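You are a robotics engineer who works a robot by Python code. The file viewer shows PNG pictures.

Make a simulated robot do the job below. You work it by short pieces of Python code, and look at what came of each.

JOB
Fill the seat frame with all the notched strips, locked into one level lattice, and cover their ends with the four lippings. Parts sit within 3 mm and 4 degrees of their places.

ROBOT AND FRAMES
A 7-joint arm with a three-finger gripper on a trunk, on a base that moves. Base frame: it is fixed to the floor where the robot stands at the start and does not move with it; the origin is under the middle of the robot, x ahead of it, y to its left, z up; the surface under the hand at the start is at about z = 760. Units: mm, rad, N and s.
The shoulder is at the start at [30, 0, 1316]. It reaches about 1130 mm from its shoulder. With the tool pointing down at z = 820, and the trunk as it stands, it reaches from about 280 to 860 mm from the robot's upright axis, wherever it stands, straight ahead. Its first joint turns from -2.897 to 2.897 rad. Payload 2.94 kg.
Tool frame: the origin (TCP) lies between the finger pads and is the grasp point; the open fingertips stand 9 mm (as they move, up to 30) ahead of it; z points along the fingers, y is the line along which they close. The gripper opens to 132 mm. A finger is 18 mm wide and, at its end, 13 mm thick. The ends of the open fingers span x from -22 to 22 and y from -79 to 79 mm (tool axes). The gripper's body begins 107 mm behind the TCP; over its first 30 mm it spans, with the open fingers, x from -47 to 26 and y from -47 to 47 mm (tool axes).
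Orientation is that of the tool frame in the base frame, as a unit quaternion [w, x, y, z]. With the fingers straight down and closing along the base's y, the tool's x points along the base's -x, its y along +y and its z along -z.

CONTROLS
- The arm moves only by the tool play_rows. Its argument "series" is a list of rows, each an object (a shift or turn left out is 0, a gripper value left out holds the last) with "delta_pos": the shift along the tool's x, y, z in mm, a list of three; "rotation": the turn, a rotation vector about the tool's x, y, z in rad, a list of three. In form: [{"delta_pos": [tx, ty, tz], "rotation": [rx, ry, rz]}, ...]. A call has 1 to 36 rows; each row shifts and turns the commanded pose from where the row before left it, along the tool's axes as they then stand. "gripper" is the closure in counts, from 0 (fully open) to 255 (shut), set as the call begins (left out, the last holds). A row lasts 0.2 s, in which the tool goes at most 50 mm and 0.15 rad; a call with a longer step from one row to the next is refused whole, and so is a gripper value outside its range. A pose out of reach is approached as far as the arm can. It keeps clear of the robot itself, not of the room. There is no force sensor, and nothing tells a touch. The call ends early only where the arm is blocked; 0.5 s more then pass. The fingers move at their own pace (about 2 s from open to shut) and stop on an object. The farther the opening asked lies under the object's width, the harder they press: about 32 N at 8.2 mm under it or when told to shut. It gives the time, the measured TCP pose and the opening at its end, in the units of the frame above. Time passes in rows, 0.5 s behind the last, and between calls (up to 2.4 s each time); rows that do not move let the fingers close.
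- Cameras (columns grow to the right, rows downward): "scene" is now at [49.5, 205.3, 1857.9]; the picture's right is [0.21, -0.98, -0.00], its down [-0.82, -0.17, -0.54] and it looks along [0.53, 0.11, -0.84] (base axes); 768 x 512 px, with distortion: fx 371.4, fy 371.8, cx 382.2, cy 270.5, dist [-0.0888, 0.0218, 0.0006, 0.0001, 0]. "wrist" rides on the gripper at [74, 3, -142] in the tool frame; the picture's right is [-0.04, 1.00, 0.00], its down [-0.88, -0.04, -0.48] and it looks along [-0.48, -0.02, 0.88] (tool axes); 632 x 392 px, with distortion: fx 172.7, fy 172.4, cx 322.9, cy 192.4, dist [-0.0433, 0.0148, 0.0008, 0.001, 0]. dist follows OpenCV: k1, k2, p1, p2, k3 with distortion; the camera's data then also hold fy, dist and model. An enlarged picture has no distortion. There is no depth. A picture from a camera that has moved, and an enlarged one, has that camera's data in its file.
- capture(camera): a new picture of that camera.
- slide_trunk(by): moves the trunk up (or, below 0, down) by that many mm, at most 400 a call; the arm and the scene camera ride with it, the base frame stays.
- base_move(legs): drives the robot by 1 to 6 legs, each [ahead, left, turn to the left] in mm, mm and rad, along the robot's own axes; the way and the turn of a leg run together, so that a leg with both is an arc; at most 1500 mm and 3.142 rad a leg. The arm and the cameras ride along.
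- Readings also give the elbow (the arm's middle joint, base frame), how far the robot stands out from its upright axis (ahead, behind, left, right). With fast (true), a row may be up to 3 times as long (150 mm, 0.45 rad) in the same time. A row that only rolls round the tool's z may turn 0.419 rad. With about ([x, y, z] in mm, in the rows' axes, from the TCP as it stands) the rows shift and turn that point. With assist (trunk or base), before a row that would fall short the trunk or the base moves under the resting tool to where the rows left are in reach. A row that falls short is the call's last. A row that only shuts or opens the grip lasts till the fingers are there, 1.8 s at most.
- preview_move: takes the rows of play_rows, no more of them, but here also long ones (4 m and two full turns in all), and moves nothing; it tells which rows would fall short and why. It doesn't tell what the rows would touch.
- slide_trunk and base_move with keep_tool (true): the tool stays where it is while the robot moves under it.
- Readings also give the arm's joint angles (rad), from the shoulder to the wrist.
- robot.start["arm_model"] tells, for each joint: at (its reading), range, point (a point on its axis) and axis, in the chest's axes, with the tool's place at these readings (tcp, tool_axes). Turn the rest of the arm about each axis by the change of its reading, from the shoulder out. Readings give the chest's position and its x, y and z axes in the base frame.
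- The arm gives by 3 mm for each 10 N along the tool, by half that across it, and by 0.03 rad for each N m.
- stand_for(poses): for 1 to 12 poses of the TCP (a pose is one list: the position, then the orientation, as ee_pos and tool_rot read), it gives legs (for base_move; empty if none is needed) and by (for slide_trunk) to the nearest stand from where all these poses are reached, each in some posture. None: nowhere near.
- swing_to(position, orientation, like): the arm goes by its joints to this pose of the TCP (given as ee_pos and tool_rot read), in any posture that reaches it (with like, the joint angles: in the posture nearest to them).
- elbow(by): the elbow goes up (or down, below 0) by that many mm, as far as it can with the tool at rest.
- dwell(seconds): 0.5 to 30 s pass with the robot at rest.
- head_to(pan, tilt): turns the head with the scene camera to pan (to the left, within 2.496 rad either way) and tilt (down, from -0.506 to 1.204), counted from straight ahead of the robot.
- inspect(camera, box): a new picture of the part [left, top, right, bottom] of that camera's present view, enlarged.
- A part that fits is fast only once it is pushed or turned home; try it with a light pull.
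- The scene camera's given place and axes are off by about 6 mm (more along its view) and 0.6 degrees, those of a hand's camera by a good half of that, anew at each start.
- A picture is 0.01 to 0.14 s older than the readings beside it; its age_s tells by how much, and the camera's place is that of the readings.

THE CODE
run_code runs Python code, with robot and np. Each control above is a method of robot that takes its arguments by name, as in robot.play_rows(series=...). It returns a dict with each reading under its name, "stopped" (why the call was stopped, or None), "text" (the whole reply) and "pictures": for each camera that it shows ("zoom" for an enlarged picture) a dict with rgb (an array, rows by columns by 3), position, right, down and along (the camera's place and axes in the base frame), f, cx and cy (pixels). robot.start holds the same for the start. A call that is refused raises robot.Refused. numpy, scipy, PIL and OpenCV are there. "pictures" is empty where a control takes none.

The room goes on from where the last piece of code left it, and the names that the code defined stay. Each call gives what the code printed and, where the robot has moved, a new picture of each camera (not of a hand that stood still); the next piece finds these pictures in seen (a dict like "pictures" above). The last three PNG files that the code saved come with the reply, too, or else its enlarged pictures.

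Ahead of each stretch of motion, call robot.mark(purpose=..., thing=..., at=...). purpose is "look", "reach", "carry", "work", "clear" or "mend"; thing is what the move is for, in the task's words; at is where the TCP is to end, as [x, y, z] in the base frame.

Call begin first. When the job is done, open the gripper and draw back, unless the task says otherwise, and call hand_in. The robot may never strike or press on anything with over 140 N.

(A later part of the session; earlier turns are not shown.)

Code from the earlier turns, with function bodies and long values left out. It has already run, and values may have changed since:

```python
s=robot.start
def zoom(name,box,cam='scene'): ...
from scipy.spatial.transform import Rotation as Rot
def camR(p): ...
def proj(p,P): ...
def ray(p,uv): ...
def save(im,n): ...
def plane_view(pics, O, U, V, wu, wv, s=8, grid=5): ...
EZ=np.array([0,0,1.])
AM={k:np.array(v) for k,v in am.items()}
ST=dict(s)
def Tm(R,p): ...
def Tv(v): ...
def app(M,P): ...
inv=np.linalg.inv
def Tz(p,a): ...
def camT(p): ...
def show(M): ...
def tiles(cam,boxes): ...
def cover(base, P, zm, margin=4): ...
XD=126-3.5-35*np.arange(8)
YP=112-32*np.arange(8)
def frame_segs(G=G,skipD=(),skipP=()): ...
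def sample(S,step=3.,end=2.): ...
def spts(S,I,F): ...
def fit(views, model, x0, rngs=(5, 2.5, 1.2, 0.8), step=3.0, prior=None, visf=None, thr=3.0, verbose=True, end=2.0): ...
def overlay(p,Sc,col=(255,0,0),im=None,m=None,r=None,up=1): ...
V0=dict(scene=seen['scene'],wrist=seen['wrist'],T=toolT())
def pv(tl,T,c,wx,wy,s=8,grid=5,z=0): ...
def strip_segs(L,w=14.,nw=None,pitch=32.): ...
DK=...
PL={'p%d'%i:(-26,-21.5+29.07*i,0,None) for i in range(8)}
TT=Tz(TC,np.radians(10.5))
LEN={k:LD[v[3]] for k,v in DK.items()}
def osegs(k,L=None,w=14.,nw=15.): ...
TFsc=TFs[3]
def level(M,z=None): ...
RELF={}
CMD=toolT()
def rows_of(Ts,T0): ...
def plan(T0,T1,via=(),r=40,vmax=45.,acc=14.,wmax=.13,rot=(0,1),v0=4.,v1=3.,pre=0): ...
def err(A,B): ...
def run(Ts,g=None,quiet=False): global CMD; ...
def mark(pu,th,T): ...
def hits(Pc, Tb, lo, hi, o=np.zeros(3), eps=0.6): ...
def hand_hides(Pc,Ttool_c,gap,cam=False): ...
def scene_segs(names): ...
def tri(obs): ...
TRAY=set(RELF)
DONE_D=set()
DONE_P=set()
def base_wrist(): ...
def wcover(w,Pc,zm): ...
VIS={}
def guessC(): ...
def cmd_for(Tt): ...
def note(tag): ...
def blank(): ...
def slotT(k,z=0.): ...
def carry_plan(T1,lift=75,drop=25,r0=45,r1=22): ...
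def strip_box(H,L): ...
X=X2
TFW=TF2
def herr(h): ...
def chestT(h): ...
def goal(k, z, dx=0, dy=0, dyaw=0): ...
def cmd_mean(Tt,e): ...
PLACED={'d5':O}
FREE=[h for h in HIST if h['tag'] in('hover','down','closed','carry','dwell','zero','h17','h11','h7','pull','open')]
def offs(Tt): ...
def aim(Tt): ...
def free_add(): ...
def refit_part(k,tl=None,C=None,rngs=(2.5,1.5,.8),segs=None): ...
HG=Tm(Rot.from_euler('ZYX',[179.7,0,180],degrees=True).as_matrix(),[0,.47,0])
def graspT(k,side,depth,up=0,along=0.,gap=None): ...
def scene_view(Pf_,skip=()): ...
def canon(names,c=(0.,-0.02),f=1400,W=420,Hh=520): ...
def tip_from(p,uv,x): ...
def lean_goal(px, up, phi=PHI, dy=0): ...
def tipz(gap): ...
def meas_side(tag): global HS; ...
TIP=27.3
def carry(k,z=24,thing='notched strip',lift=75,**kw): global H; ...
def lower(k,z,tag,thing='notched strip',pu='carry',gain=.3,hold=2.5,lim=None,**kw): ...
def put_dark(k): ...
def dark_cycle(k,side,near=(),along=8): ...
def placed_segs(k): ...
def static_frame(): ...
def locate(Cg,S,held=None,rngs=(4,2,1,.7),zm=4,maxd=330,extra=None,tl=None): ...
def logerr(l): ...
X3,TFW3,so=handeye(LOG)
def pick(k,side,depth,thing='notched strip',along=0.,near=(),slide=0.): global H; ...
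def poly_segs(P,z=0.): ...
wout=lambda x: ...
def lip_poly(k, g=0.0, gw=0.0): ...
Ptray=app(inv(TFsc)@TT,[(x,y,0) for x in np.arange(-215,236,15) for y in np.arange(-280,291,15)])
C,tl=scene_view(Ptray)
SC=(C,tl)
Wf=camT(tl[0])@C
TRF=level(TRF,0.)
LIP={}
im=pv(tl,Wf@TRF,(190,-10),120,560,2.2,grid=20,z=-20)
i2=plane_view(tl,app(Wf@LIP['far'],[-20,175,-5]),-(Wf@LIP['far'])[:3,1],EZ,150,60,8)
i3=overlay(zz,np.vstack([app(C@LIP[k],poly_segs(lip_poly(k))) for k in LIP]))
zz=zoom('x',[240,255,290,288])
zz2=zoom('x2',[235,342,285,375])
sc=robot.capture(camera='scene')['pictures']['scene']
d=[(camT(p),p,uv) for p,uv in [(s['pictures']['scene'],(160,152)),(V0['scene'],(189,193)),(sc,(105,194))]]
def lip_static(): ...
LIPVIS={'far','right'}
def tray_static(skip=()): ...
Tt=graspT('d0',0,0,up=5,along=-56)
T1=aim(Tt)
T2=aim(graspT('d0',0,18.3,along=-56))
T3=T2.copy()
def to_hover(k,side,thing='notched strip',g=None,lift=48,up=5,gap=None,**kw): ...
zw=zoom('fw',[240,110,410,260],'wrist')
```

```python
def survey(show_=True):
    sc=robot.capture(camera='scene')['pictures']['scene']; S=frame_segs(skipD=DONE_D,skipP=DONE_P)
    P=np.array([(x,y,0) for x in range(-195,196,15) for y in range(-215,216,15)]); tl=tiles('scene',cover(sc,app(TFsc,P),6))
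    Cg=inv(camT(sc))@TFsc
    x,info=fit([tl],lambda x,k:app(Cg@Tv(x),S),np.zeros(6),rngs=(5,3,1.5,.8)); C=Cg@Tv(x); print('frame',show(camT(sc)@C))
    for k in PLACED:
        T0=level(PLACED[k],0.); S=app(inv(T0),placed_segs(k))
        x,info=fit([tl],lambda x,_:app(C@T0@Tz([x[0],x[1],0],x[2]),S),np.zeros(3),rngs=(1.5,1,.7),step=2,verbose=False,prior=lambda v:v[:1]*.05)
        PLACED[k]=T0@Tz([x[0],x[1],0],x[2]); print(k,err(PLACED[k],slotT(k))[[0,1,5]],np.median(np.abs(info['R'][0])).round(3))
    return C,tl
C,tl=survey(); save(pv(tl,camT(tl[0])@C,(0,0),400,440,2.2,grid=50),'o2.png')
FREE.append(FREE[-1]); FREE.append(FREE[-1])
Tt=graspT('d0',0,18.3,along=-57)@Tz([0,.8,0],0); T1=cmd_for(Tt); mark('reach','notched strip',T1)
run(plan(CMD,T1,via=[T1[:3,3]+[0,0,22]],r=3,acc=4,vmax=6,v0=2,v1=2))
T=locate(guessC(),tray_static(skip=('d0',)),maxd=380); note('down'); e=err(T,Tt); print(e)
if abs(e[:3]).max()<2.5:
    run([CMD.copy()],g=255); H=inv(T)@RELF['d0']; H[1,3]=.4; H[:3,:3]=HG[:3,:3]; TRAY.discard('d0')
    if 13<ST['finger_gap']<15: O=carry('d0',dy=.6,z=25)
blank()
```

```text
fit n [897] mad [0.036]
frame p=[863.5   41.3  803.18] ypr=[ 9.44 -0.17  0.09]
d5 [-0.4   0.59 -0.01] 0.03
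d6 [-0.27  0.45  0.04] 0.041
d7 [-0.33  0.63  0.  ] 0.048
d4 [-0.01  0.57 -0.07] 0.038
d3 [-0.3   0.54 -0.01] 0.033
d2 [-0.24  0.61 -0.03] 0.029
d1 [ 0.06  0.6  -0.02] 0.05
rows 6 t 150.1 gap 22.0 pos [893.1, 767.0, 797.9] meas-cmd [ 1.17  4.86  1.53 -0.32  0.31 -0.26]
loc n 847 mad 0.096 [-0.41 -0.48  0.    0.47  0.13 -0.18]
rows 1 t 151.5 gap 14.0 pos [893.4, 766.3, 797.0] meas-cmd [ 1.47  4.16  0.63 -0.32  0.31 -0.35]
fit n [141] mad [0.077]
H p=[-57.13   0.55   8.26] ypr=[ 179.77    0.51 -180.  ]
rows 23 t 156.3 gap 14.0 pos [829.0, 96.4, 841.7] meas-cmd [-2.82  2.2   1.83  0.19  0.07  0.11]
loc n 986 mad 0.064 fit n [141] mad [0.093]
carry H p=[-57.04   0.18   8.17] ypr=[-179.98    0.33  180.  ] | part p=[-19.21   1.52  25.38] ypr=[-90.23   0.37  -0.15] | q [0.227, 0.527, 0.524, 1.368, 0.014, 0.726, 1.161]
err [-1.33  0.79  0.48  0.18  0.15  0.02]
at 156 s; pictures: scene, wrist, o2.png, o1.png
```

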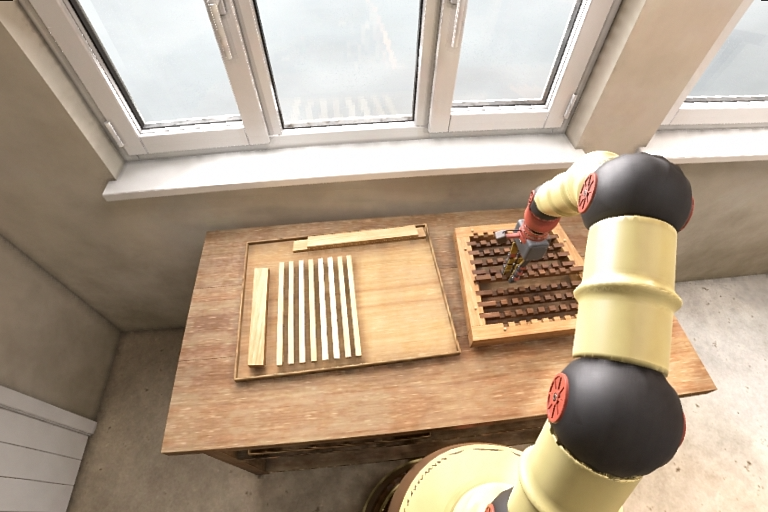

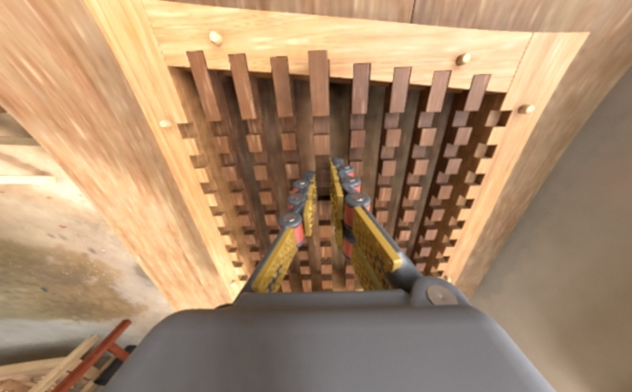

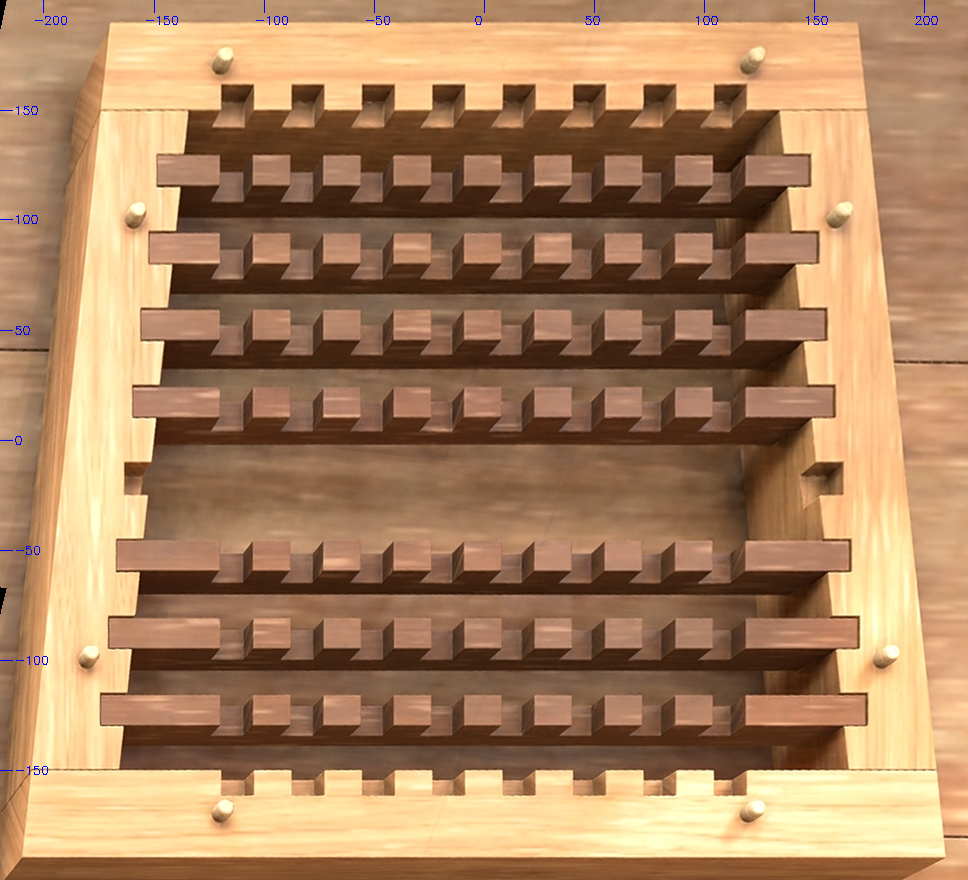

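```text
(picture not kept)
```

```python
print(put_dark('d0')); blank()
```

```text
loc n 950 mad 0.061 fit n [143] mad [0.045]
h17 H p=[-57.04   0.63   8.23] ypr=[ 179.82    0.35 -180.  ] | part p=[-18.22   0.51  14.81] ypr=[-90.03   0.38  -0.18] | q [0.227, 0.545, 0.529, 1.361, 0.014, 0.712, 1.159]
  ends z [13.73 15.89] err [-0.91  0.46 -0.73  0.41  0.18 -0.23] OK
loc n 918 mad 0.055 fit n [143] mad [0.044]
h7 H p=[-57.     0.6    8.15] ypr=[ 179.84    0.3  -180.  ] | part p=[-17.15  -0.26   5.88] ypr=[-90.01  -0.1    0.2 ] | q [0.225, 0.559, 0.534, 1.354, 0.005, 0.689, 1.168]
  ends z [6.18 5.58] err [ 0.35 -0.12 -0.36 -0.16 -0.2  -0.  ] OK
rows 1 t 160.4 gap 17.8 pos [829.2, 95.7, 812.0] meas-cmd [-2.16  1.69 -0.62  0.07  0.02  0.07]
loc n 869 mad 0.055 fit n [114] mad [0.043]
open H p=[-57.99   1.52   5.13] ypr=[179.79   0.24 180.  ] | part p=[-17.34   0.67   0.13] ypr=[-89.97   0.04   0.03] | q [0.223, 0.565, 0.541, 1.354, 0.005, 0.679, 1.169]
  placed off [ 0.16  0.67  0.13  0.04 -0.03  0.03]
True
at 160 s; pictures: scene, wrist, o1.png
```

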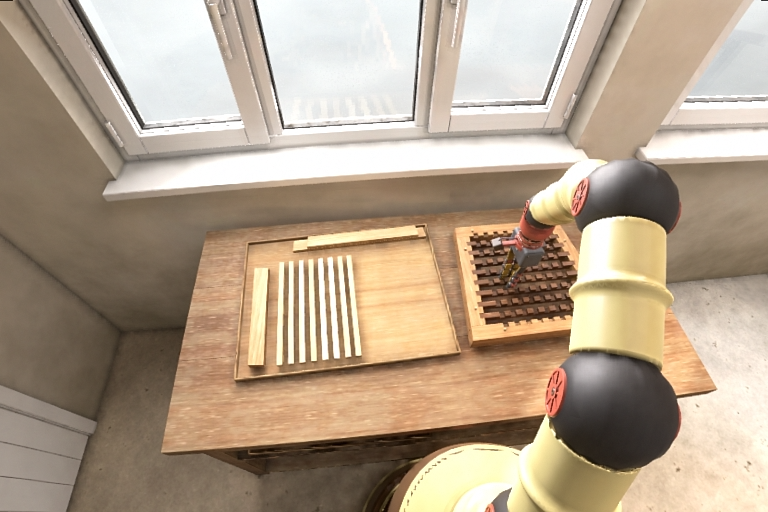

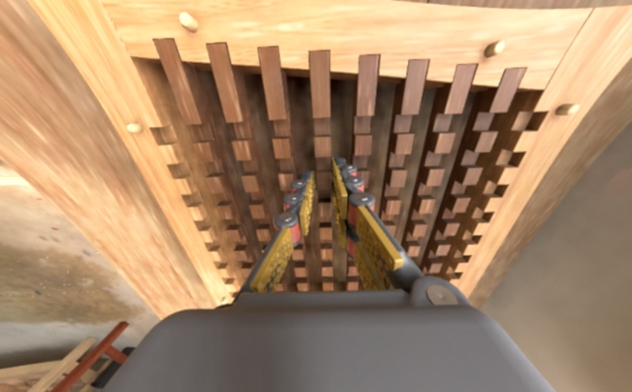

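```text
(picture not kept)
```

```python
for k in PL: LEN[k]=322.
PSLOT={'p%d'%i:i for i in range(8)}
def slotT(k,z=0.):
    return Tz([XD[DK[k][3]],0,z],-np.pi/2) if k[0]=='d' else Tz([0,YP[PSLOT[k]],z],0)
for x_ in (120,125,130,-190,-200): print(x_,proj(VIS['w'],app(camT(VIS['w'])@inv(X),[x_,.4,19.3])))
to_hover('p0',-1,along=-38,lift=52)
zw=zoom('fw',[240,0,410,300],'wrist'); save(overlay(zw,app(VIS['C'],tray_static()),up=2),'o1.png')
```

```text
120 [317.78  28.9 ]
125 [317.46  19.67]
130 [317.13  10.03]
-190 [327.28 291.99]
-200 [327.42 295.71]
rows 20 t 165.2 gap 17.8 pos [706.2, 524.5, 819.4] meas-cmd [-1.76  2.44  0.51  0.26  0.01 -0.19]
loc n 1022 mad 0.099   p0 moved [-0.05  1.74 -0.25] n 222
hover err [-0.67 -2.29  0.09  0.2  -0.14  0.24] [-0.524, 0.428, 0.614, 1.517, 0.003, 0.572, 0.33]
at 165 s; pictures: scene, wrist, o1.png
```

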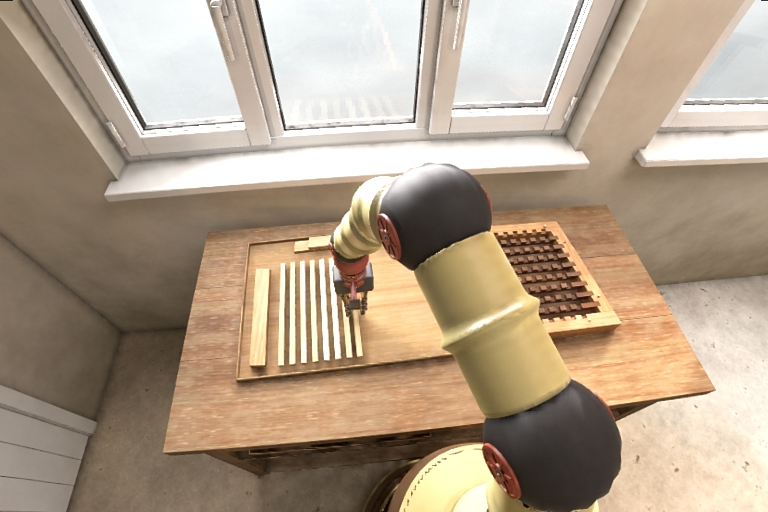

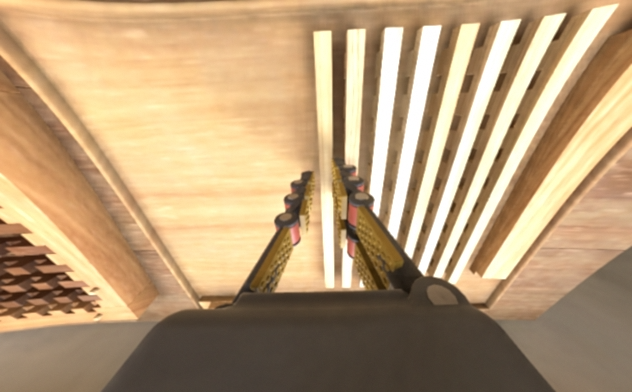

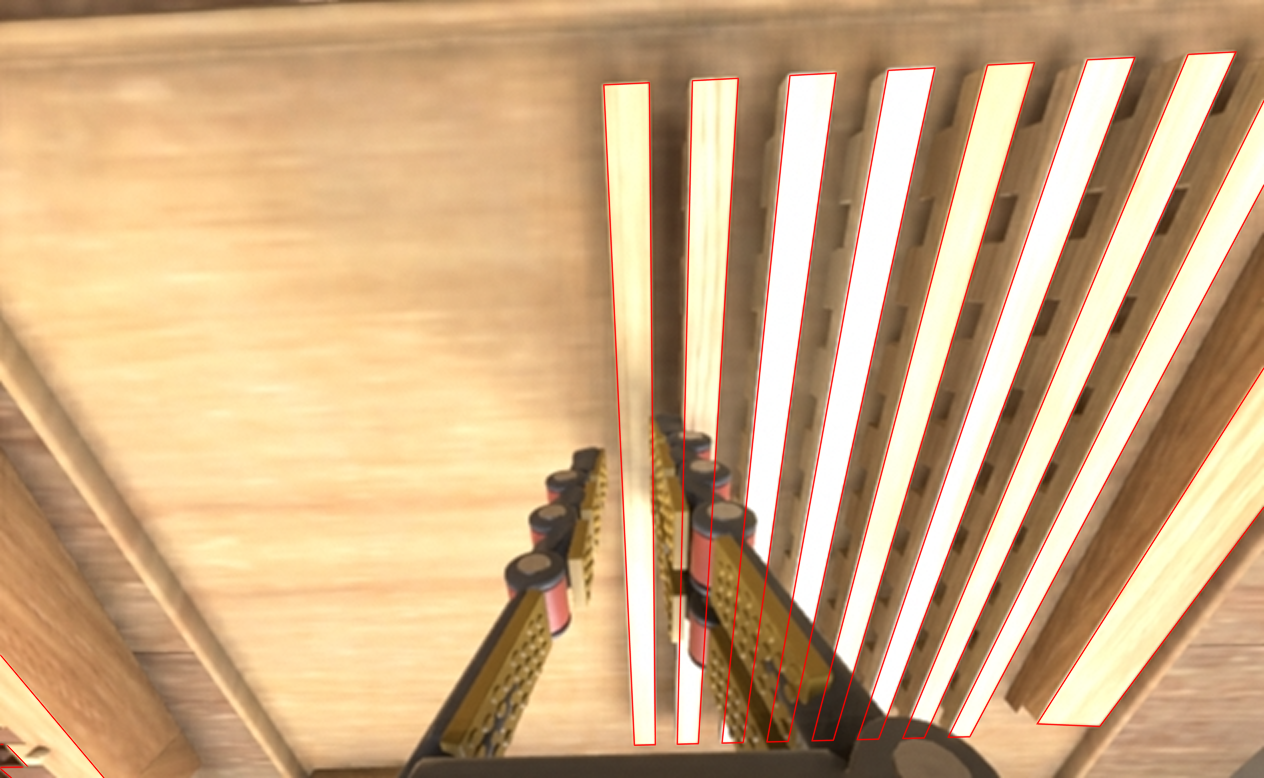

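```python
PW={}
def pale_fit(k,H0,tl,free=False,rngs=(2,1,.6)):
    Xi=inv(X)
    def vis(x,_,Pc):
        Pt=app(X,Pc); return ((Pt[:,0]>26)|(Pt[:,0]<-30))&~hits(Pc,Xi,(-50,-50,-135),(27,50,-103))
    w0=PW.get(k,13.9); wt=np.array([.02,.02,.1 if free else 30,300,3 if free else 3000,1,30 if free else .02])
    x,info=fit([tl],lambda x,_:app(Xi@H0@Tv(x[:6]),strip_segs(322.,w0+x[6])),np.zeros(7),rngs=rngs,step=1.5,visf=vis,verbose=False,prior=lambda v:v*wt)
    if not free: PW[k]=w0+x[6]
    I=info['IF'][0][0][info['M'][0][:,0].astype(int)]
    print('pale n',np.bincount(I,minlength=4),'mad',np.median(np.abs(info['R'][0])).round(3),'w',round(w0+x[6],2),end=' ')
    return H0@Tv(x[:6])
def pale_pts(Hh): return app(inv(X)@Hh,[(x,y,0) for x in np.arange(-163,164,5.) for y in (-9,9)])
def pick_pale(k,side,near=(),along=-38,top=19.):
    global H
    Tt=graspT(k,side,TIP-top,along=along); e=offs(Tt); e=e+.4*(herr(FREE[-1])-e); T1=cmd_mean(Tt,e)
    mark('reach','notched strip',T1); run(plan(CMD,T1,via=[np.r_[T1[:2,3],CMD[2,3]-1.5]],r=1.5,acc=3,vmax=4,v0=2,v1=1.5),quiet=True)
    T=locate(guessC(),tray_static(skip=(k,)+tuple(near)),maxd=380); note('down'); e=err(T,Tt); print('down err',e)
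    if abs(e[:3]).max()>2.6 or abs(e[3:]).max()>1: print('NOT DOWN'); return False
    if abs(e[2])>1.0: T1=CMD@Tz([0,0,e[2]*.8],0)
    run([T1.copy()],g=255)
    H=inv(T)@RELF[k]; H[1,3]=.4
    T=locate(guessC(),tray_static(skip=(k,)+tuple(near)),maxd=380,extra=pale_pts(H)); note('closed')
    H=inv(T)@RELF[k]; H[1,3]=.4; H=pale_fit(k,H,VIS['tl']); print('H',show(H)); TRAY.discard(k)
    return 13<ST['finger_gap']<15
print(pick_pale('p0',-1,('p1',))); save(canon(VIS['tl'],W=600),'o1.png')
```

```text
loc n 921 mad 0.082 down err [ 0.69 -1.06 -0.24  0.17 -0.08  0.24]
rows 1 t 167.4 gap 13.9 pos [708.4, 525.9, 806.2] meas-cmd [0.42 1.63 0.69 0.28 0.04 0.17]
loc n 936 mad 0.101 pale n [121 121   0   7] mad 0.024 w 13.91 H p=[-37.46   0.38  18.43] ypr=[179.79  -0.05 179.87]
True
at 167 s; pictures: scene, wrist, o1.png
```

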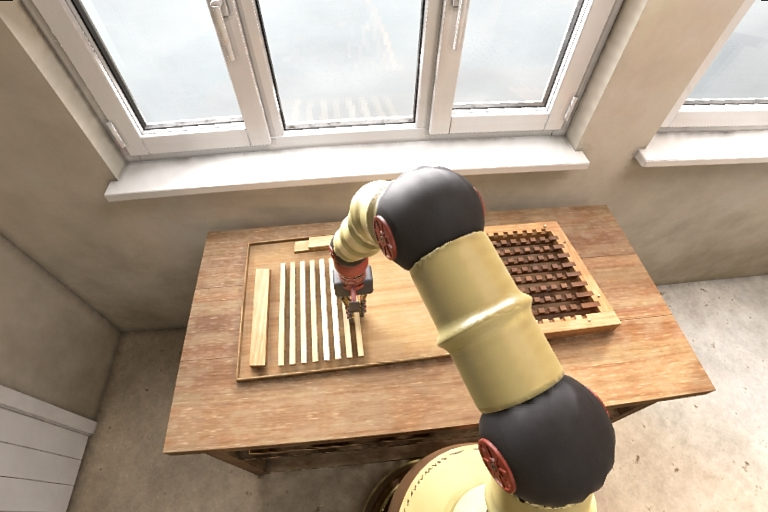

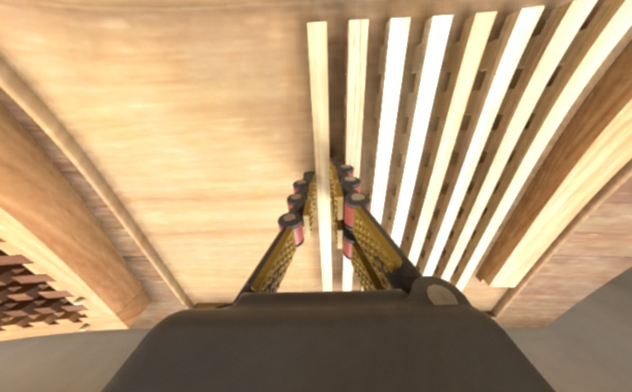

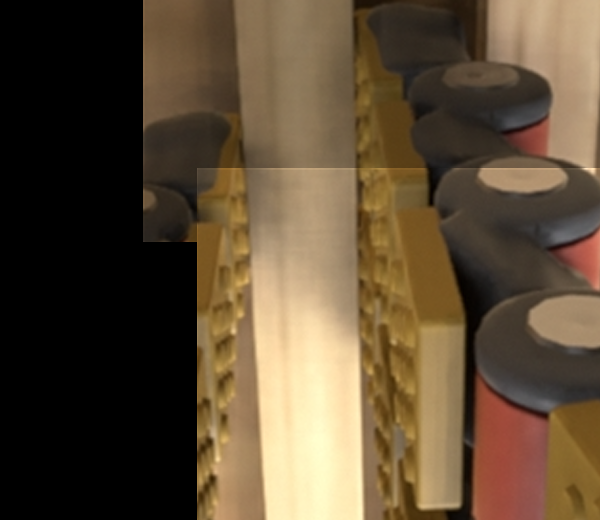

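```python
def meas_pale(k,tag,free=True):
    global H
    T=locate(guessC(),static_frame(),held=strip_box(H,322.),maxd=400,extra=pale_pts(H)); note(tag)
    H=pale_fit(k,H,VIS['tl'],free=free); O=T@H; E=app(inv(slotT(k))@O,[(161,0,0),(-161,0,0)])
    print('\n ',tag,'H',show(H),'| far',E[0]-[161,0,0],'near',E[1]+[161,0,0],'gap',ST['finger_gap']); return O,E
H00=H.copy()
T1=CMD@Tz([0,0,-10],0); mark('carry','notched strip',aim(goal('p0',24))); run(plan(CMD,T1,acc=4,vmax=6,v0=2,v1=4))
w=base_wrist(); tl=tiles('wrist',wcover(w,pale_pts(H),4)); H1=pale_fit('p0',H,tl,free=True,rngs=(3,2,1,.6)); print(show(H1))
if ST['finger_gap']>13.5 and abs(H1[2,3]-H[2,3])<1:
    H=H1; Tt=goal('p0',24.5,dx=-.25,dy=.6); T1=aim(Tt); run(carry_plan(T1,lift=62,r0=40)+[T1.copy()])
    if ST['finger_gap']>13: O,E=meas_pale('p0','carry'); free_add(); print(err(VIS['T'],Tt))
zs=zoom('fs',[462,290,537,340]); save(zs['rgb'],'o1.png')
```

```text
rows 3 t 168.3 gap 13.9 pos [707.7, 524.9, 817.3] meas-cmd [-0.27  0.6   1.79  0.28  0.04  0.06]
pale n [121 121   0   7] mad 0.02 w 13.91 p=[-37.29   0.36  18.26] ypr=[179.78   0.23 179.87]
rows 16 t 172.3 gap 13.9 pos [800.5, 145.5, 850.2] meas-cmd [-3.02  1.    0.46  0.21 -0.09 -0.03]
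loc n 1159 mad 0.059 pale n [119 119   0   7] mad 0.031 w 13.91 
  carry H p=[-37.9    0.42  16.17] ypr=[179.77   0.33 179.87] | far [-0.21 -0.66 27.24] near [-0.21 -0.9  27.07] gap 13.9
[-0.56 -1.54  0.62  0.31  0.08  0.02]
at 172 s; pictures: scene, wrist, o1.png
```

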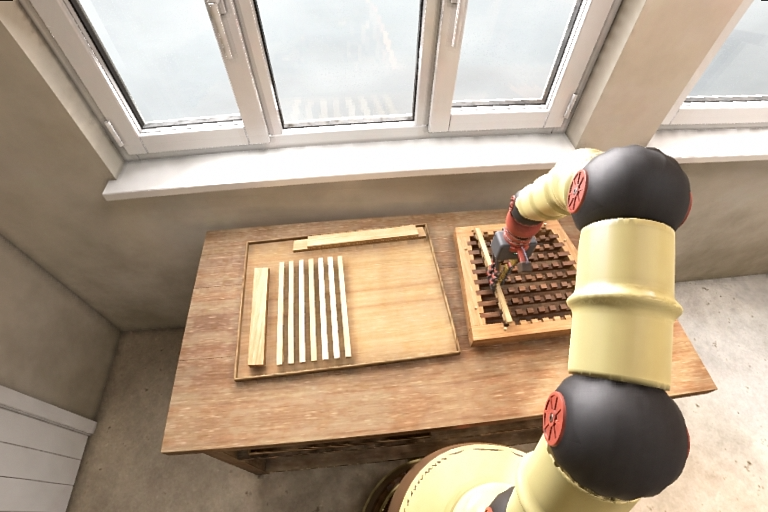

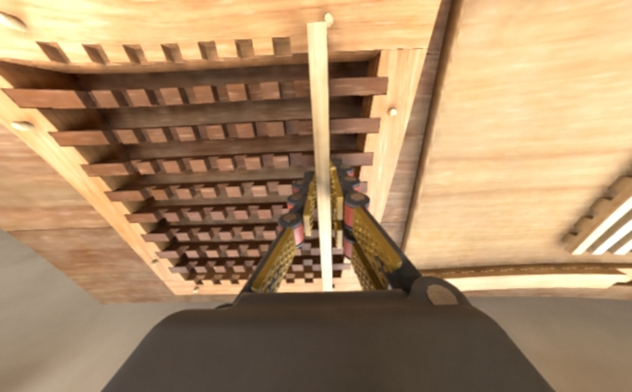

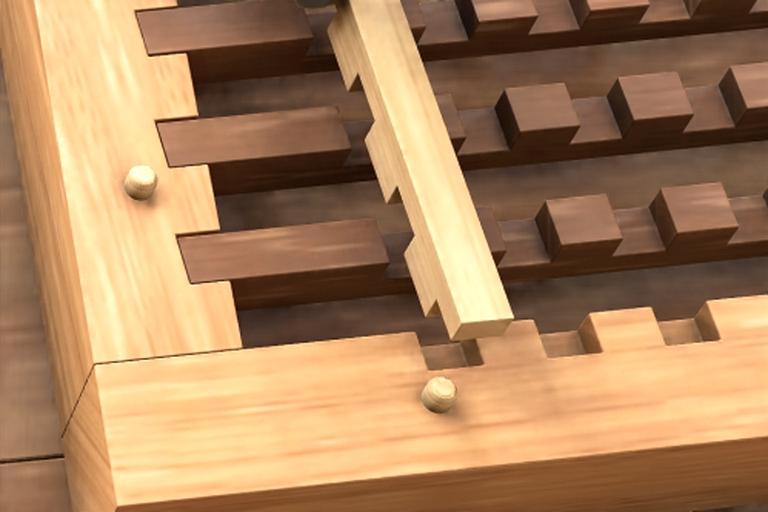

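```python
def arm_hides(Pc,Cs):
    # capsules round the arm links, in the scene camera's frame (Cs: frame in that camera)
    q=np.array(ST['joint angles']); Ch=chestT(dict(axes=ST['chest axes'],chest=ST['chest position'])); T=np.eye(4); J=[]
    for i in range(7):
        J.append(app(T,AM['point'][i])); a=AM['axis'][i]/np.linalg.norm(AM['axis'][i]); R=Rot.from_rotvec(a*(q[i]-AM['at'][i])).as_matrix(); T=T@Tm(R,AM['point'][i]-R@AM['point'][i])
    J=app(Cs@inv(TFW3)@Ch,np.array(J)); m=np.zeros(len(Pc),bool); D=Pc/np.linalg.norm(Pc,axis=1,keepdims=True)
    for i,r in ((1,88),(2,78),(3,68),(4,58),(5,48)):
        for t in np.linspace(0,1,12):
            c=J[i]*(1-t)+J[i+1]*t; m|=np.linalg.norm(c-D*(D@c)[:,None],axis=1)<r
    return m
SV={}
def scene_loc(held=None,extra=None,S=None):
    sc=robot.capture(camera='scene')['pictures']['scene']; S=static_frame() if S is None else S; Cg=inv(camT(sc))@TFsc; P=spts(S,*sample(S))[0]
    def vis(Pc,C=Cg):
        m=~hand_hides(Pc,C@VIS['T'],ST['finger_gap'],True)&~arm_hides(Pc,C)
        if held is not None: m&=~hits(Pc,C@held[0],held[1],held[2])
        return m
    Q=P[vis(app(Cg,P))]
    if extra is not None: Q=np.vstack([Q,extra])
    tl=tiles('scene',cover(sc,app(TFsc,Q),6))
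    x,info=fit([tl],lambda x,k:app(Cg@Tv(x),S),np.zeros(6),rngs=(3,2,1,.7),visf=lambda x,k,Pc:vis(Pc),verbose=False,prior=lambda v:v*[.2,.2,.2,100,100,100])
    SV.update(C=Cg@Tv(x),tl=tl); print('scene n',len(info['R'][0]),'mad',np.median(np.abs(info['R'][0])).round(3),end=' ')
def pale_joint(k,O0,rngs=(2,1.2,.7)):
    Cs=[VIS['C'],SV['C']]; T=VIS['T']; gap=ST['finger_gap']
    def vis(x,j,Pc):
        if j==0:
            Pt=app(X,Pc); return ((Pt[:,0]>26)|(Pt[:,0]<-30))&~hits(Pc,inv(X),(-50,-50,-135),(27,50,-103))
        return ~hand_hides(Pc,Cs[1]@T,gap,True)&~arm_hides(Pc,Cs[1])
    x,info=fit([VIS['tl'],SV['tl']],lambda x,j:app(Cs[j]@O0@Tv(x[:6]),strip_segs(322.,13.9+x[6+j])),np.zeros(8),rngs=rngs,step=1.5,visf=vis,verbose=False,prior=lambda v:v*[.02,.02,.05,300,3,1,.3,.3])
    print('joint n',[len(r) for r in info['R']],'mad',[np.median(np.abs(r)).round(3) for r in info['R'] if len(r)],x[6:],end=' ')
    return O0@Tv(x[:6])
def meas_pale(k,tag,fresh=True):
    global H
    if fresh: T=locate(guessC(),static_frame(),held=strip_box(H,322.),maxd=400,extra=pale_pts(H)); note(tag)
    T=VIS['T']; O=T@H
    scene_loc(held=(O,(-162,-8.5,-20),(162,8.5,1)),extra=app(O,[(x,y,0) for x in range(-165,166,10) for y in (-9,9)]))
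    O=pale_joint(k,O); H=inv(T)@O; E=app(inv(slotT(k))@O,[(161,0,0),(-161,0,0)])-[[161,0,0],[-161,0,0]]
    print('\n ',tag,'H',show(H),'| far',E[0],'near',E[1],'gap',ST['finger_gap']); return O,E
H=H1.copy(); O,E=meas_pale('p0','carry',fresh=False)
zs=zoom('fs',[455,222,545,282]); zs2=zoom('fs',[462,290,537,340])
save(np.vstack([overlay(z_,app(SV['C']@O,strip_segs(322,13.9))) for z_ in (zs,zs2)]),'o1.png')
```

```text
scene n 656 mad 0.049 joint n [251, 273] mad [np.float64(0.031), np.float64(0.053)] [0.18 0.03] 
  carry H p=[-37.58   0.38  18.34] ypr=[179.78  -0.02 179.87] | far [-0.55 -0.7  24.09] near [-0.54 -0.9  25.89] gap 13.9
at 172 s; pictures: o1.png
```

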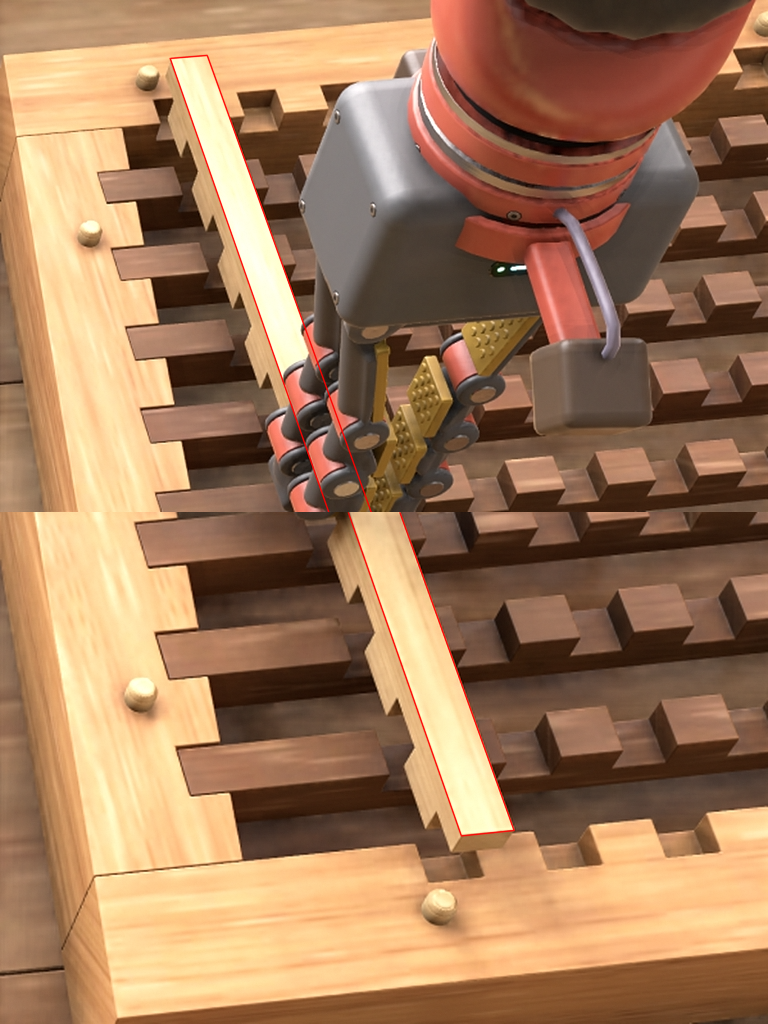

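```python
PX,PY=-.25,.3
def lower_p(k,z,tag,gain=.3,hold=2.5,dx=None,dy=None,vmax=3):
    Tt=goal(k,z,dx=PX if dx is None else dx,dy=PY if dy is None else dy); e=offs(Tt); e=e+gain*(herr(FREE[-1])-e); T1=cmd_mean(Tt,e); dz=CMD[2,3]-T1[2,3]
    mark('carry','notched strip',T1); run(plan(CMD,T1,via=[T1[:3,3]+[0,0,max(dz-hold,.5)]],r=1,acc=2.5,vmax=vmax,v0=1.5,v1=1.2),quiet=True)
    O,E=meas_pale(k,tag); print('  err',err(VIS['T'],Tt)); return O,E
O,E=lower_p('p0',17.,'h17',gain=.2); blank()
```

```text
loc n 1131 mad 0.059 scene n 617 mad 0.047 joint n [251, 273] mad [np.float64(0.042), np.float64(0.05)] [0.14 0.01] 
  h17 H p=[-37.58   0.36  18.25] ypr=[179.78  -0.06 179.87] | far [ 0.55  0.36 15.84] near [ 0.56  0.3  18.2 ] gap 13.9
  err [ 0.93 -0.08  0.18  0.35  0.38  0.02]
at 173 s; pictures: scene, wrist, o1.png
```

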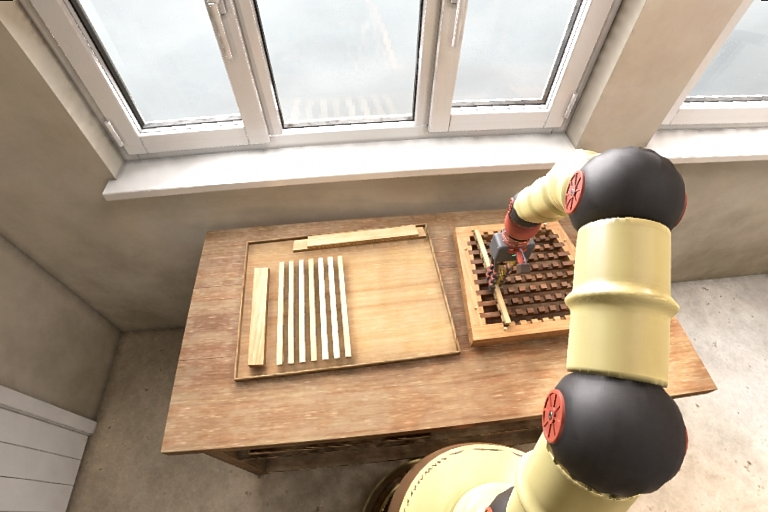

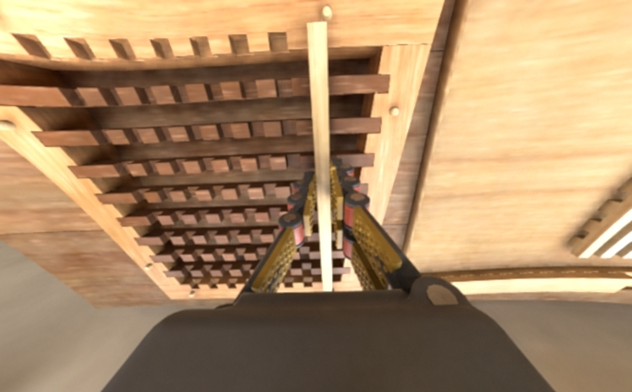

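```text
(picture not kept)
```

```python
free_add(); O,E=lower_p('p0',7.,'h7',gain=.5,hold=5); 
zs=zoom('fs',[455,222,545,282]); zs2=zoom('fs',[462,290,537,340]); save(np.vstack([zs['rgb'],zs2['rgb']]),'o1.png')
```

```text
loc n 1127 mad 0.074 scene n 601 mad 0.055 joint n [249, 255] mad [np.float64(0.039), np.float64(0.041)] [ 0.12 -0.01] 
  h7 H p=[-37.6    0.35  17.92] ypr=[179.78  -0.07 179.87] | far [0.11 0.5  9.17] near [0.11 0.26 8.18] gap 13.9
  err [ 0.28  0.01  1.22  0.18 -0.19  0.04]
at 175 s; pictures: scene, wrist, o1.png
```

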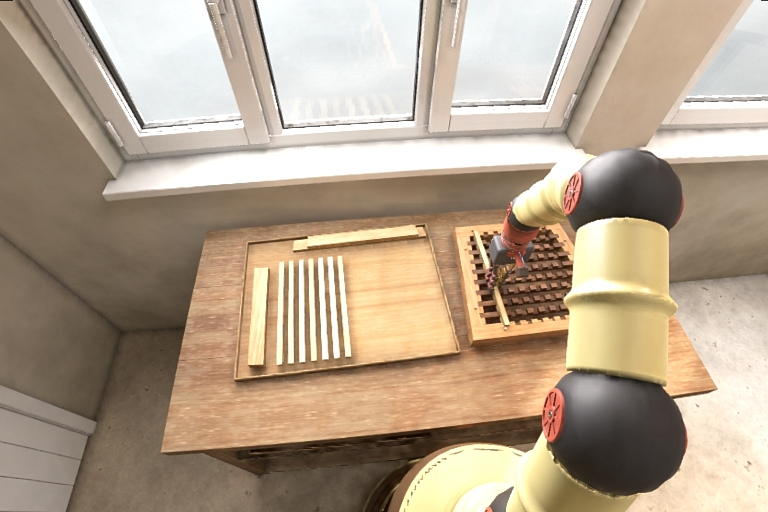

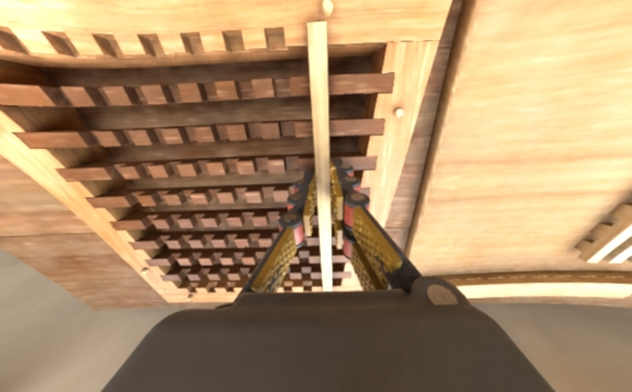

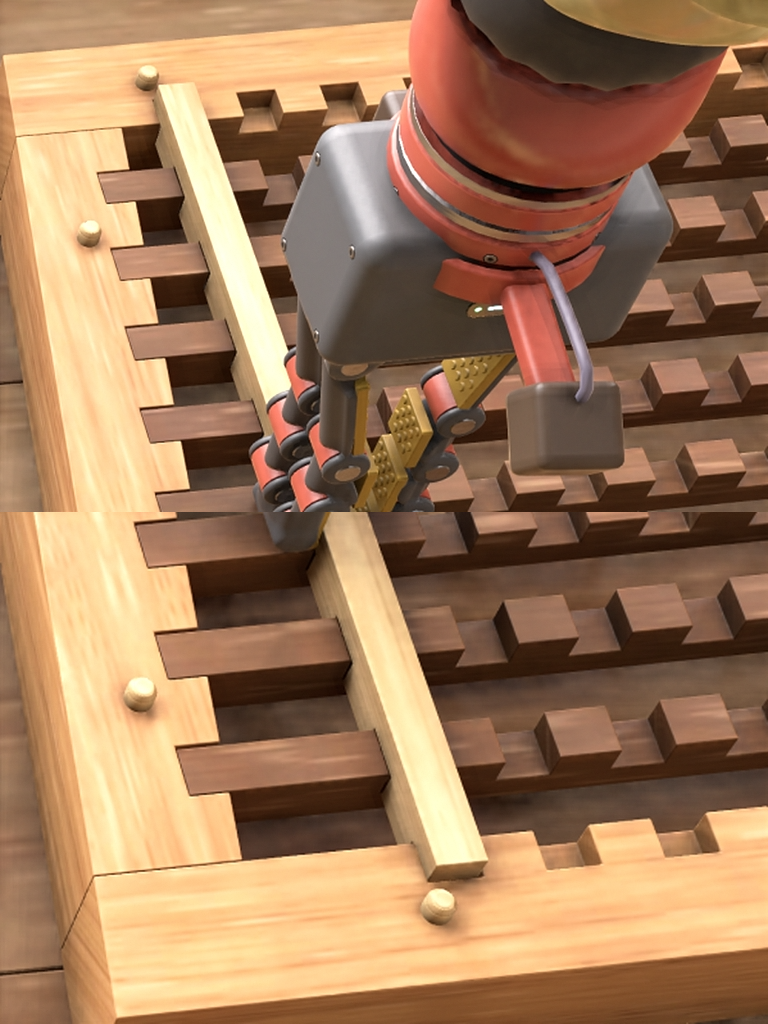

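```python
def pale_state(k,tag,zs=(0,4,8.5)):
    # where the released strip lies
    global H
    T=locate(guessC(),static_frame(),held=(guessC()@slotT(k,9),(-162,-8.5,-20),(162,8.5,1)),maxd=400,extra=pale_pts(inv(inv(guessC())@inv(X))@slotT(k,4))); note(tag)
    scene_loc(held=(slotT(k,9),(-162,-8.5,-20),(162,8.5,1)),extra=app(slotT(k,4),[(x,y,0) for x in range(-165,166,10) for y in (-10,10)]))
    return pale_where(k,zs)
def pale_where(k,zs=(0,4,8.5)):
    Cs=[VIS['C'],SV['C']]; T=VIS['T']; gap=ST['finger_gap']; best=None
    def vis(x,j,Pc):
        if j==0: return ~hand_hides(Pc,inv(X),max(gap-3,0))&((app(X,Pc)[:,0]>26)|(gap>12))
        return ~hand_hides(Pc,Cs[1]@T,gap,True)&~arm_hides(Pc,Cs[1])
    for z in zs:
        O0=Tz([PX,PY,0],0)@slotT(k,z)
        x,info=fit([VIS['tl'],SV['tl']],lambda x,j:app(Cs[j]@O0@Tv(x[:6]),strip_segs(322.,14.+x[6+j])),np.zeros(8),rngs=(1.8,1.2,.7),step=1.5,visf=vis,verbose=False,prior=lambda v:v*[.5,.3,.05,300,3,1,3,3])
        sc=sum((np.exp(-(r/.15)**2)*np.minimum(m[:,5],15)).sum() for r,m in zip(info['R'],info['M']))
        if best is None or sc>best[0]: best=(sc,O0@Tv(x[:6]),[len(r) for r in info['R']])
    O=best[1]; E=app(inv(slotT(k))@O,[(161,0,0),(-161,0,0)])-[[161,0,0],[-161,0,0]]; print('\n  lies: far',E[0],'near',E[1],best[2]); return O,E
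mark('clear','notched strip',CMD); run([CMD.copy()],g=219)
O,E=pale_state('p0','open')
zs=zoom('fs',[455,222,545,282]); zs2=zoom('fs',[462,290,537,340]); save(np.vstack([zs['rgb'],zs2['rgb']]),'o1.png')
```

```text
rows 1 t 175.3 gap 17.2 pos [800.8, 145.5, 833.1] meas-cmd [-1.91  0.49  1.53 -0.04  0.16 -0.  ]
loc n 1124 mad 0.072 scene n 574 mad 0.06 
  lies: far [0.16 0.31 0.02] near [0.16 0.26 0.19] [289, 273]
at 175 s; pictures: scene, wrist, o1.png
```

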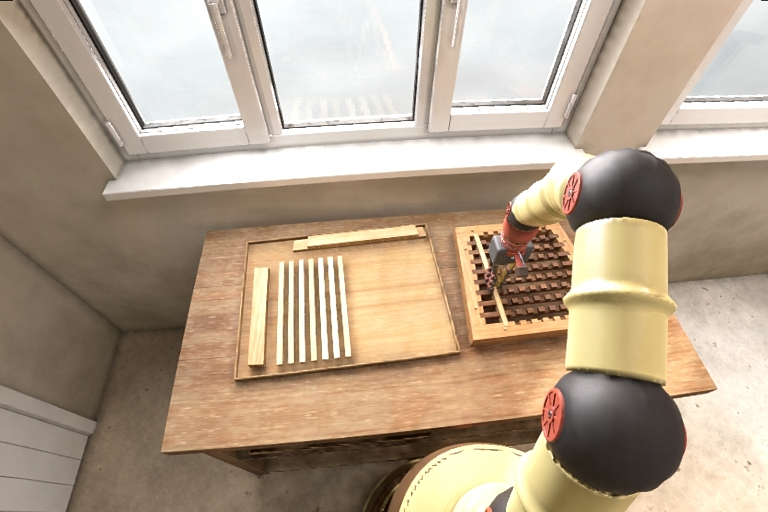

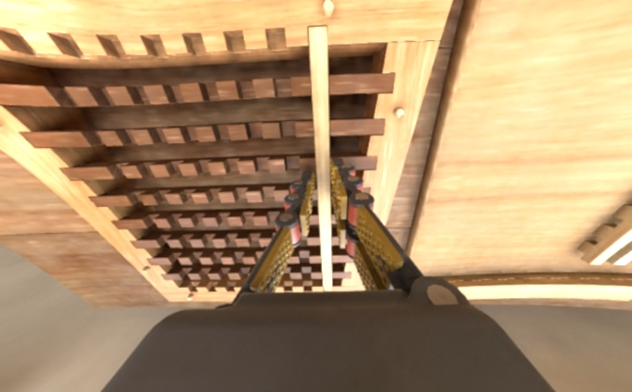

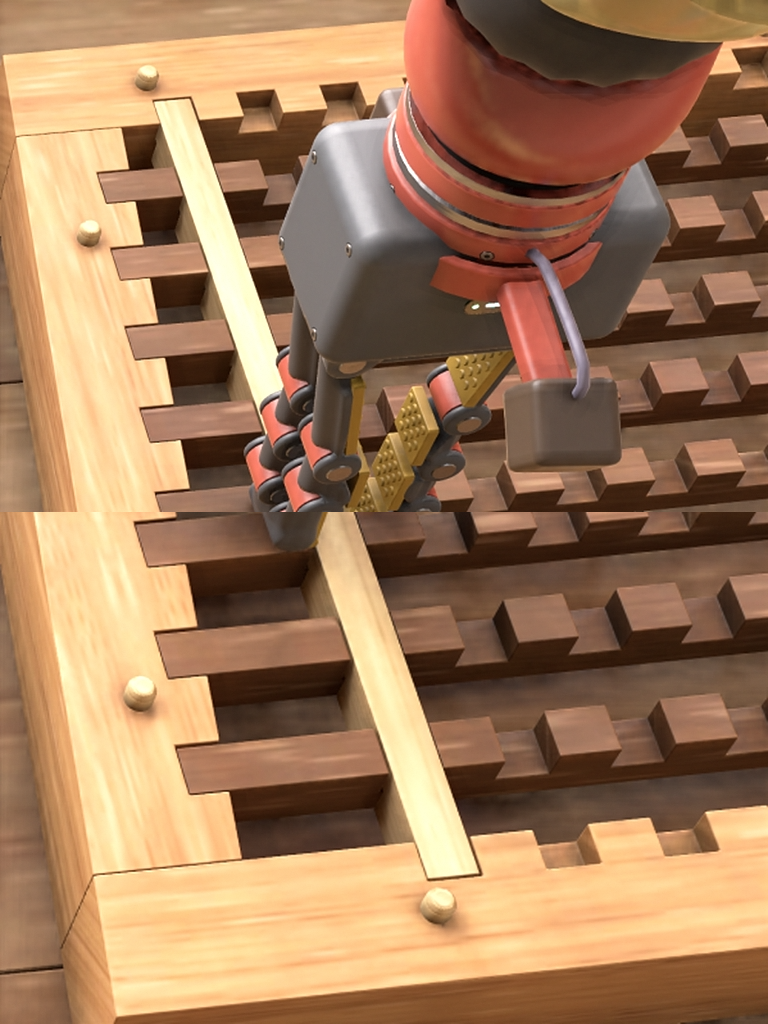

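```python
def done_p(k,O): PLACED[k]=O; DONE_P.add(PSLOT[k])
done_p('p0',O)
def placed_segs(k):
    O=level(PLACED[k],0.)
    if k[0]=='p':
        e=np.r_[148,np.c_[XD+9.5,XD-9.5].ravel(),-148].reshape(-1,2)
        return app(O,np.array([[(a,y,0),(b,y,0)] for a,b in e for y in (-6.95,6.95)]))
    S=osegs(k,w=13.6); lim=LEN[k]/2-14
    S=S[np.abs(S[:,:,0]).min(1)<lim].copy(); S[:,:,0]=np.clip(S[:,:,0],-lim,lim); S=app(O,S)
    keep=np.ones(len(S),bool); cross=np.abs(S[:,0,1]-S[:,1,1])<1
    for j in DONE_P: keep&=~(cross&(np.abs(S[:,:,1].mean(1)-YP[j])<10))
    return S[keep]
def carry_pale(k):
    Tt=goal(k,24.,dx=PX,dy=PY+.8); T1=aim(Tt); mark('carry','notched strip',T1); run(carry_plan(T1,lift=70)+[T1.copy()])
    if ST['finger_gap']<13: print('LOST'); return False
    O,E=meas_pale(k,'carry'); free_add(); print('  err',err(VIS['T'],Tt)); return np.abs(E[:,:2]).max()<3.5
def engage(k):
    O,E=lower_p(k,16.5,'h17',gain=.15)
    if E[:,2].max()>19.2: print('CAUGHT high'); return False
    free_add(); O,E=lower_p(k,6.2,'h7',gain=.4,hold=5)
    if E[:,2].max()>9.2: print('CAUGHT'); return False
    return True
def release(k):
    mark('clear','notched strip',CMD); run([CMD.copy()],g=218)
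    O,E=pale_state(k,'open')
    if np.abs(E[:,2]).max()<1: done_p(k,O); return True
    return False
def pale_cycle(k,nb):
    to_hover(k,-1,along=-38,lift=32)
    if not pick_pale(k,-1,nb,top=19.6): return 'pick'
    if not carry_pale(k): return 'carry'
    if not engage(k): return 'engage'
    return release(k)
PX,PY=-.1,.3
print(pale_cycle('p1',('p2',))); blank()
```

```text
rows 16 t 179.5 gap 18.1 pos [701.2, 550.4, 821.0] meas-cmd [-1.24 -0.59  2.33  0.04 -0.17 -0.19]
loc n 994 mad 0.08   p1 moved [ 0.    0.01 -0.  ] n 229
hover err [-0.68 -1.38 -0.2   0.04 -0.04  0.01] [-0.571, 0.429, 0.613, 1.487, -0.003, 0.604, 0.382]
loc n 745 mad 0.081 down err [-0.58 -0.45 -0.41  0.03 -0.02  0.01]
rows 1 t 181.6 gap 14.0 pos [702.5, 552.5, 806.3] meas-cmd [-0.24  0.74  0.2   0.05 -0.08 -0.18]
loc n 759 mad 0.093 pale n [121 121   0   7] mad 0.026 w 13.88 H p=[-38.39   0.51  18.96] ypr=[ 179.54    0.02 -180.  ]
rows 18 t 186.3 gap 14.0 pos [807.1, 113.9, 849.3] meas-cmd [-0.67 -0.54  0.07  0.25 -0.03  0.14]
loc n 1135 mad 0.064 scene n 826 mad 0.059 joint n [243, 281] mad [np.float64(0.035), np.float64(0.038)] [ 0.16 -0.03] 
  carry H p=[-38.27   0.46  18.84] ypr=[ 179.63   -0.03 -180.  ] | far [ 0.6  -0.02 23.95] near [ 0.6  -0.49 24.22] gap 14.0
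  err [ 0.82 -1.44 -0.03  0.05 -0.    0.17]
loc n 1103 mad 0.065 scene n 786 mad 0.059 joint n [243, 281] mad [np.float64(0.038), np.float64(0.031)] [ 0.14 -0.03] 
  h17 H p=[-38.24   0.44  18.71] ypr=[ 179.64   -0.04 -180.  ] | far [ 0.1   0.66 16.43] near [ 0.1   0.32 16.85] gap 14.0
  err [0.26 0.14 0.06 0.06 0.07 0.08]
loc n 1088 mad 0.098 scene n 778 mad 0.079 joint n [248, 282] mad [np.float64(0.044), np.float64(0.03)] [ 0.17 -0.03] 
  h7 H p=[-38.28   0.43  18.9 ] ypr=[ 179.66    0.28 -180.  ] | far [-0.14  1.67 10.76] near [-0.11  0.09  6.36] gap 14.0
  err [-0.22  0.39  2.24  0.   -0.46  0.3 ]
CAUGHT
engage
at 188 s; pictures: scene, wrist, o1.png
```

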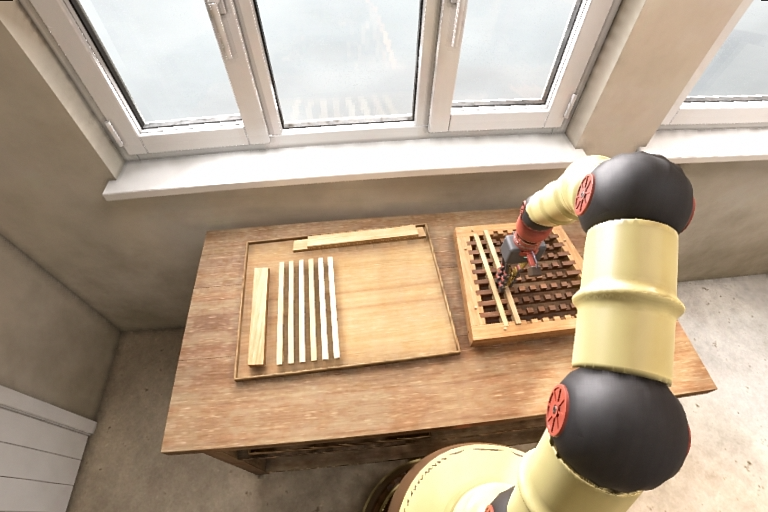

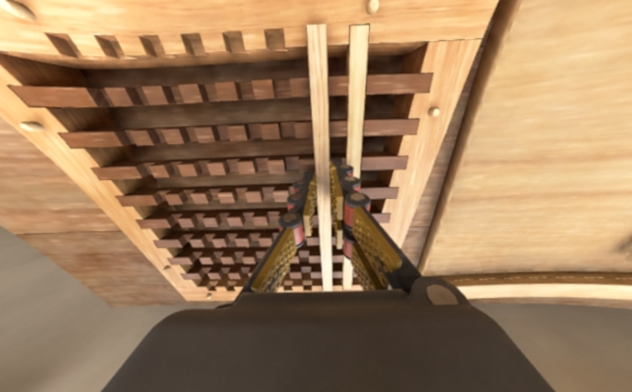

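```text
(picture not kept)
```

```python
def nudge(k,dfar,dnear,dx=0.,dz=0.,tag='nudge'):
    # shift the commanded pose so that the strip's ends move sideways by these amounts
    A=TFW@slotT(k,8); D=A@Tz([dx,(dfar+dnear)/2,dz],(dfar-dnear)/322)@inv(A); T1=D@CMD
    mark('work','notched strip',T1); run([Tm(Rot.from_matrix(np.array([CMD[:3,:3],T1[:3,:3]])).mean().as_matrix(),(CMD[:3,3]+T1[:3,3])/2),T1,T1.copy()],quiet=True)
    return meas_pale(k,tag)
O,E=nudge('p1',-2.8,0); blank()
```

```text
loc n 1079 mad 0.105 scene n 789 mad 0.085 joint n [249, 280] mad [np.float64(0.027), np.float64(0.032)] [ 0.15 -0.02] 
  nudge H p=[-38.39   0.48  18.37] ypr=[ 179.64    0.52 -180.  ] | far [ 0.13 -0.02  9.3 ] near [0.14 0.21 6.66] gap 14.0
at 189 s; pictures: scene, wrist, o1.png
```

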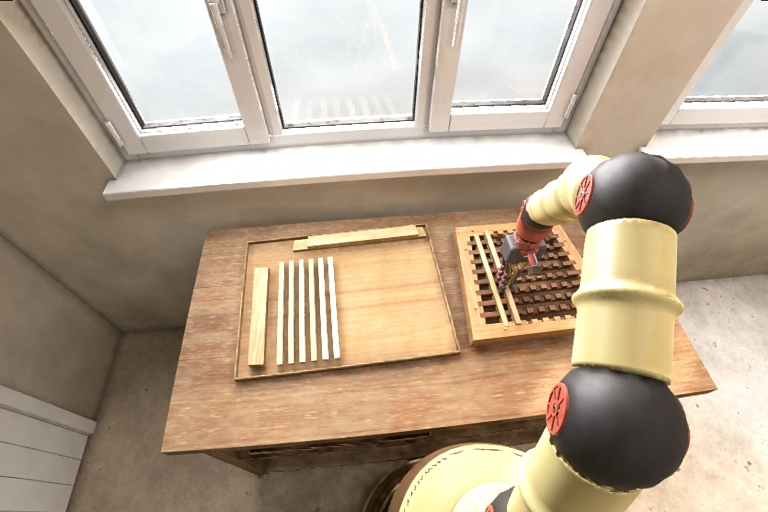

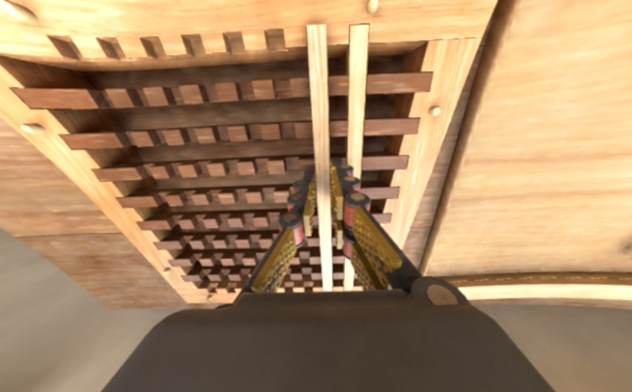

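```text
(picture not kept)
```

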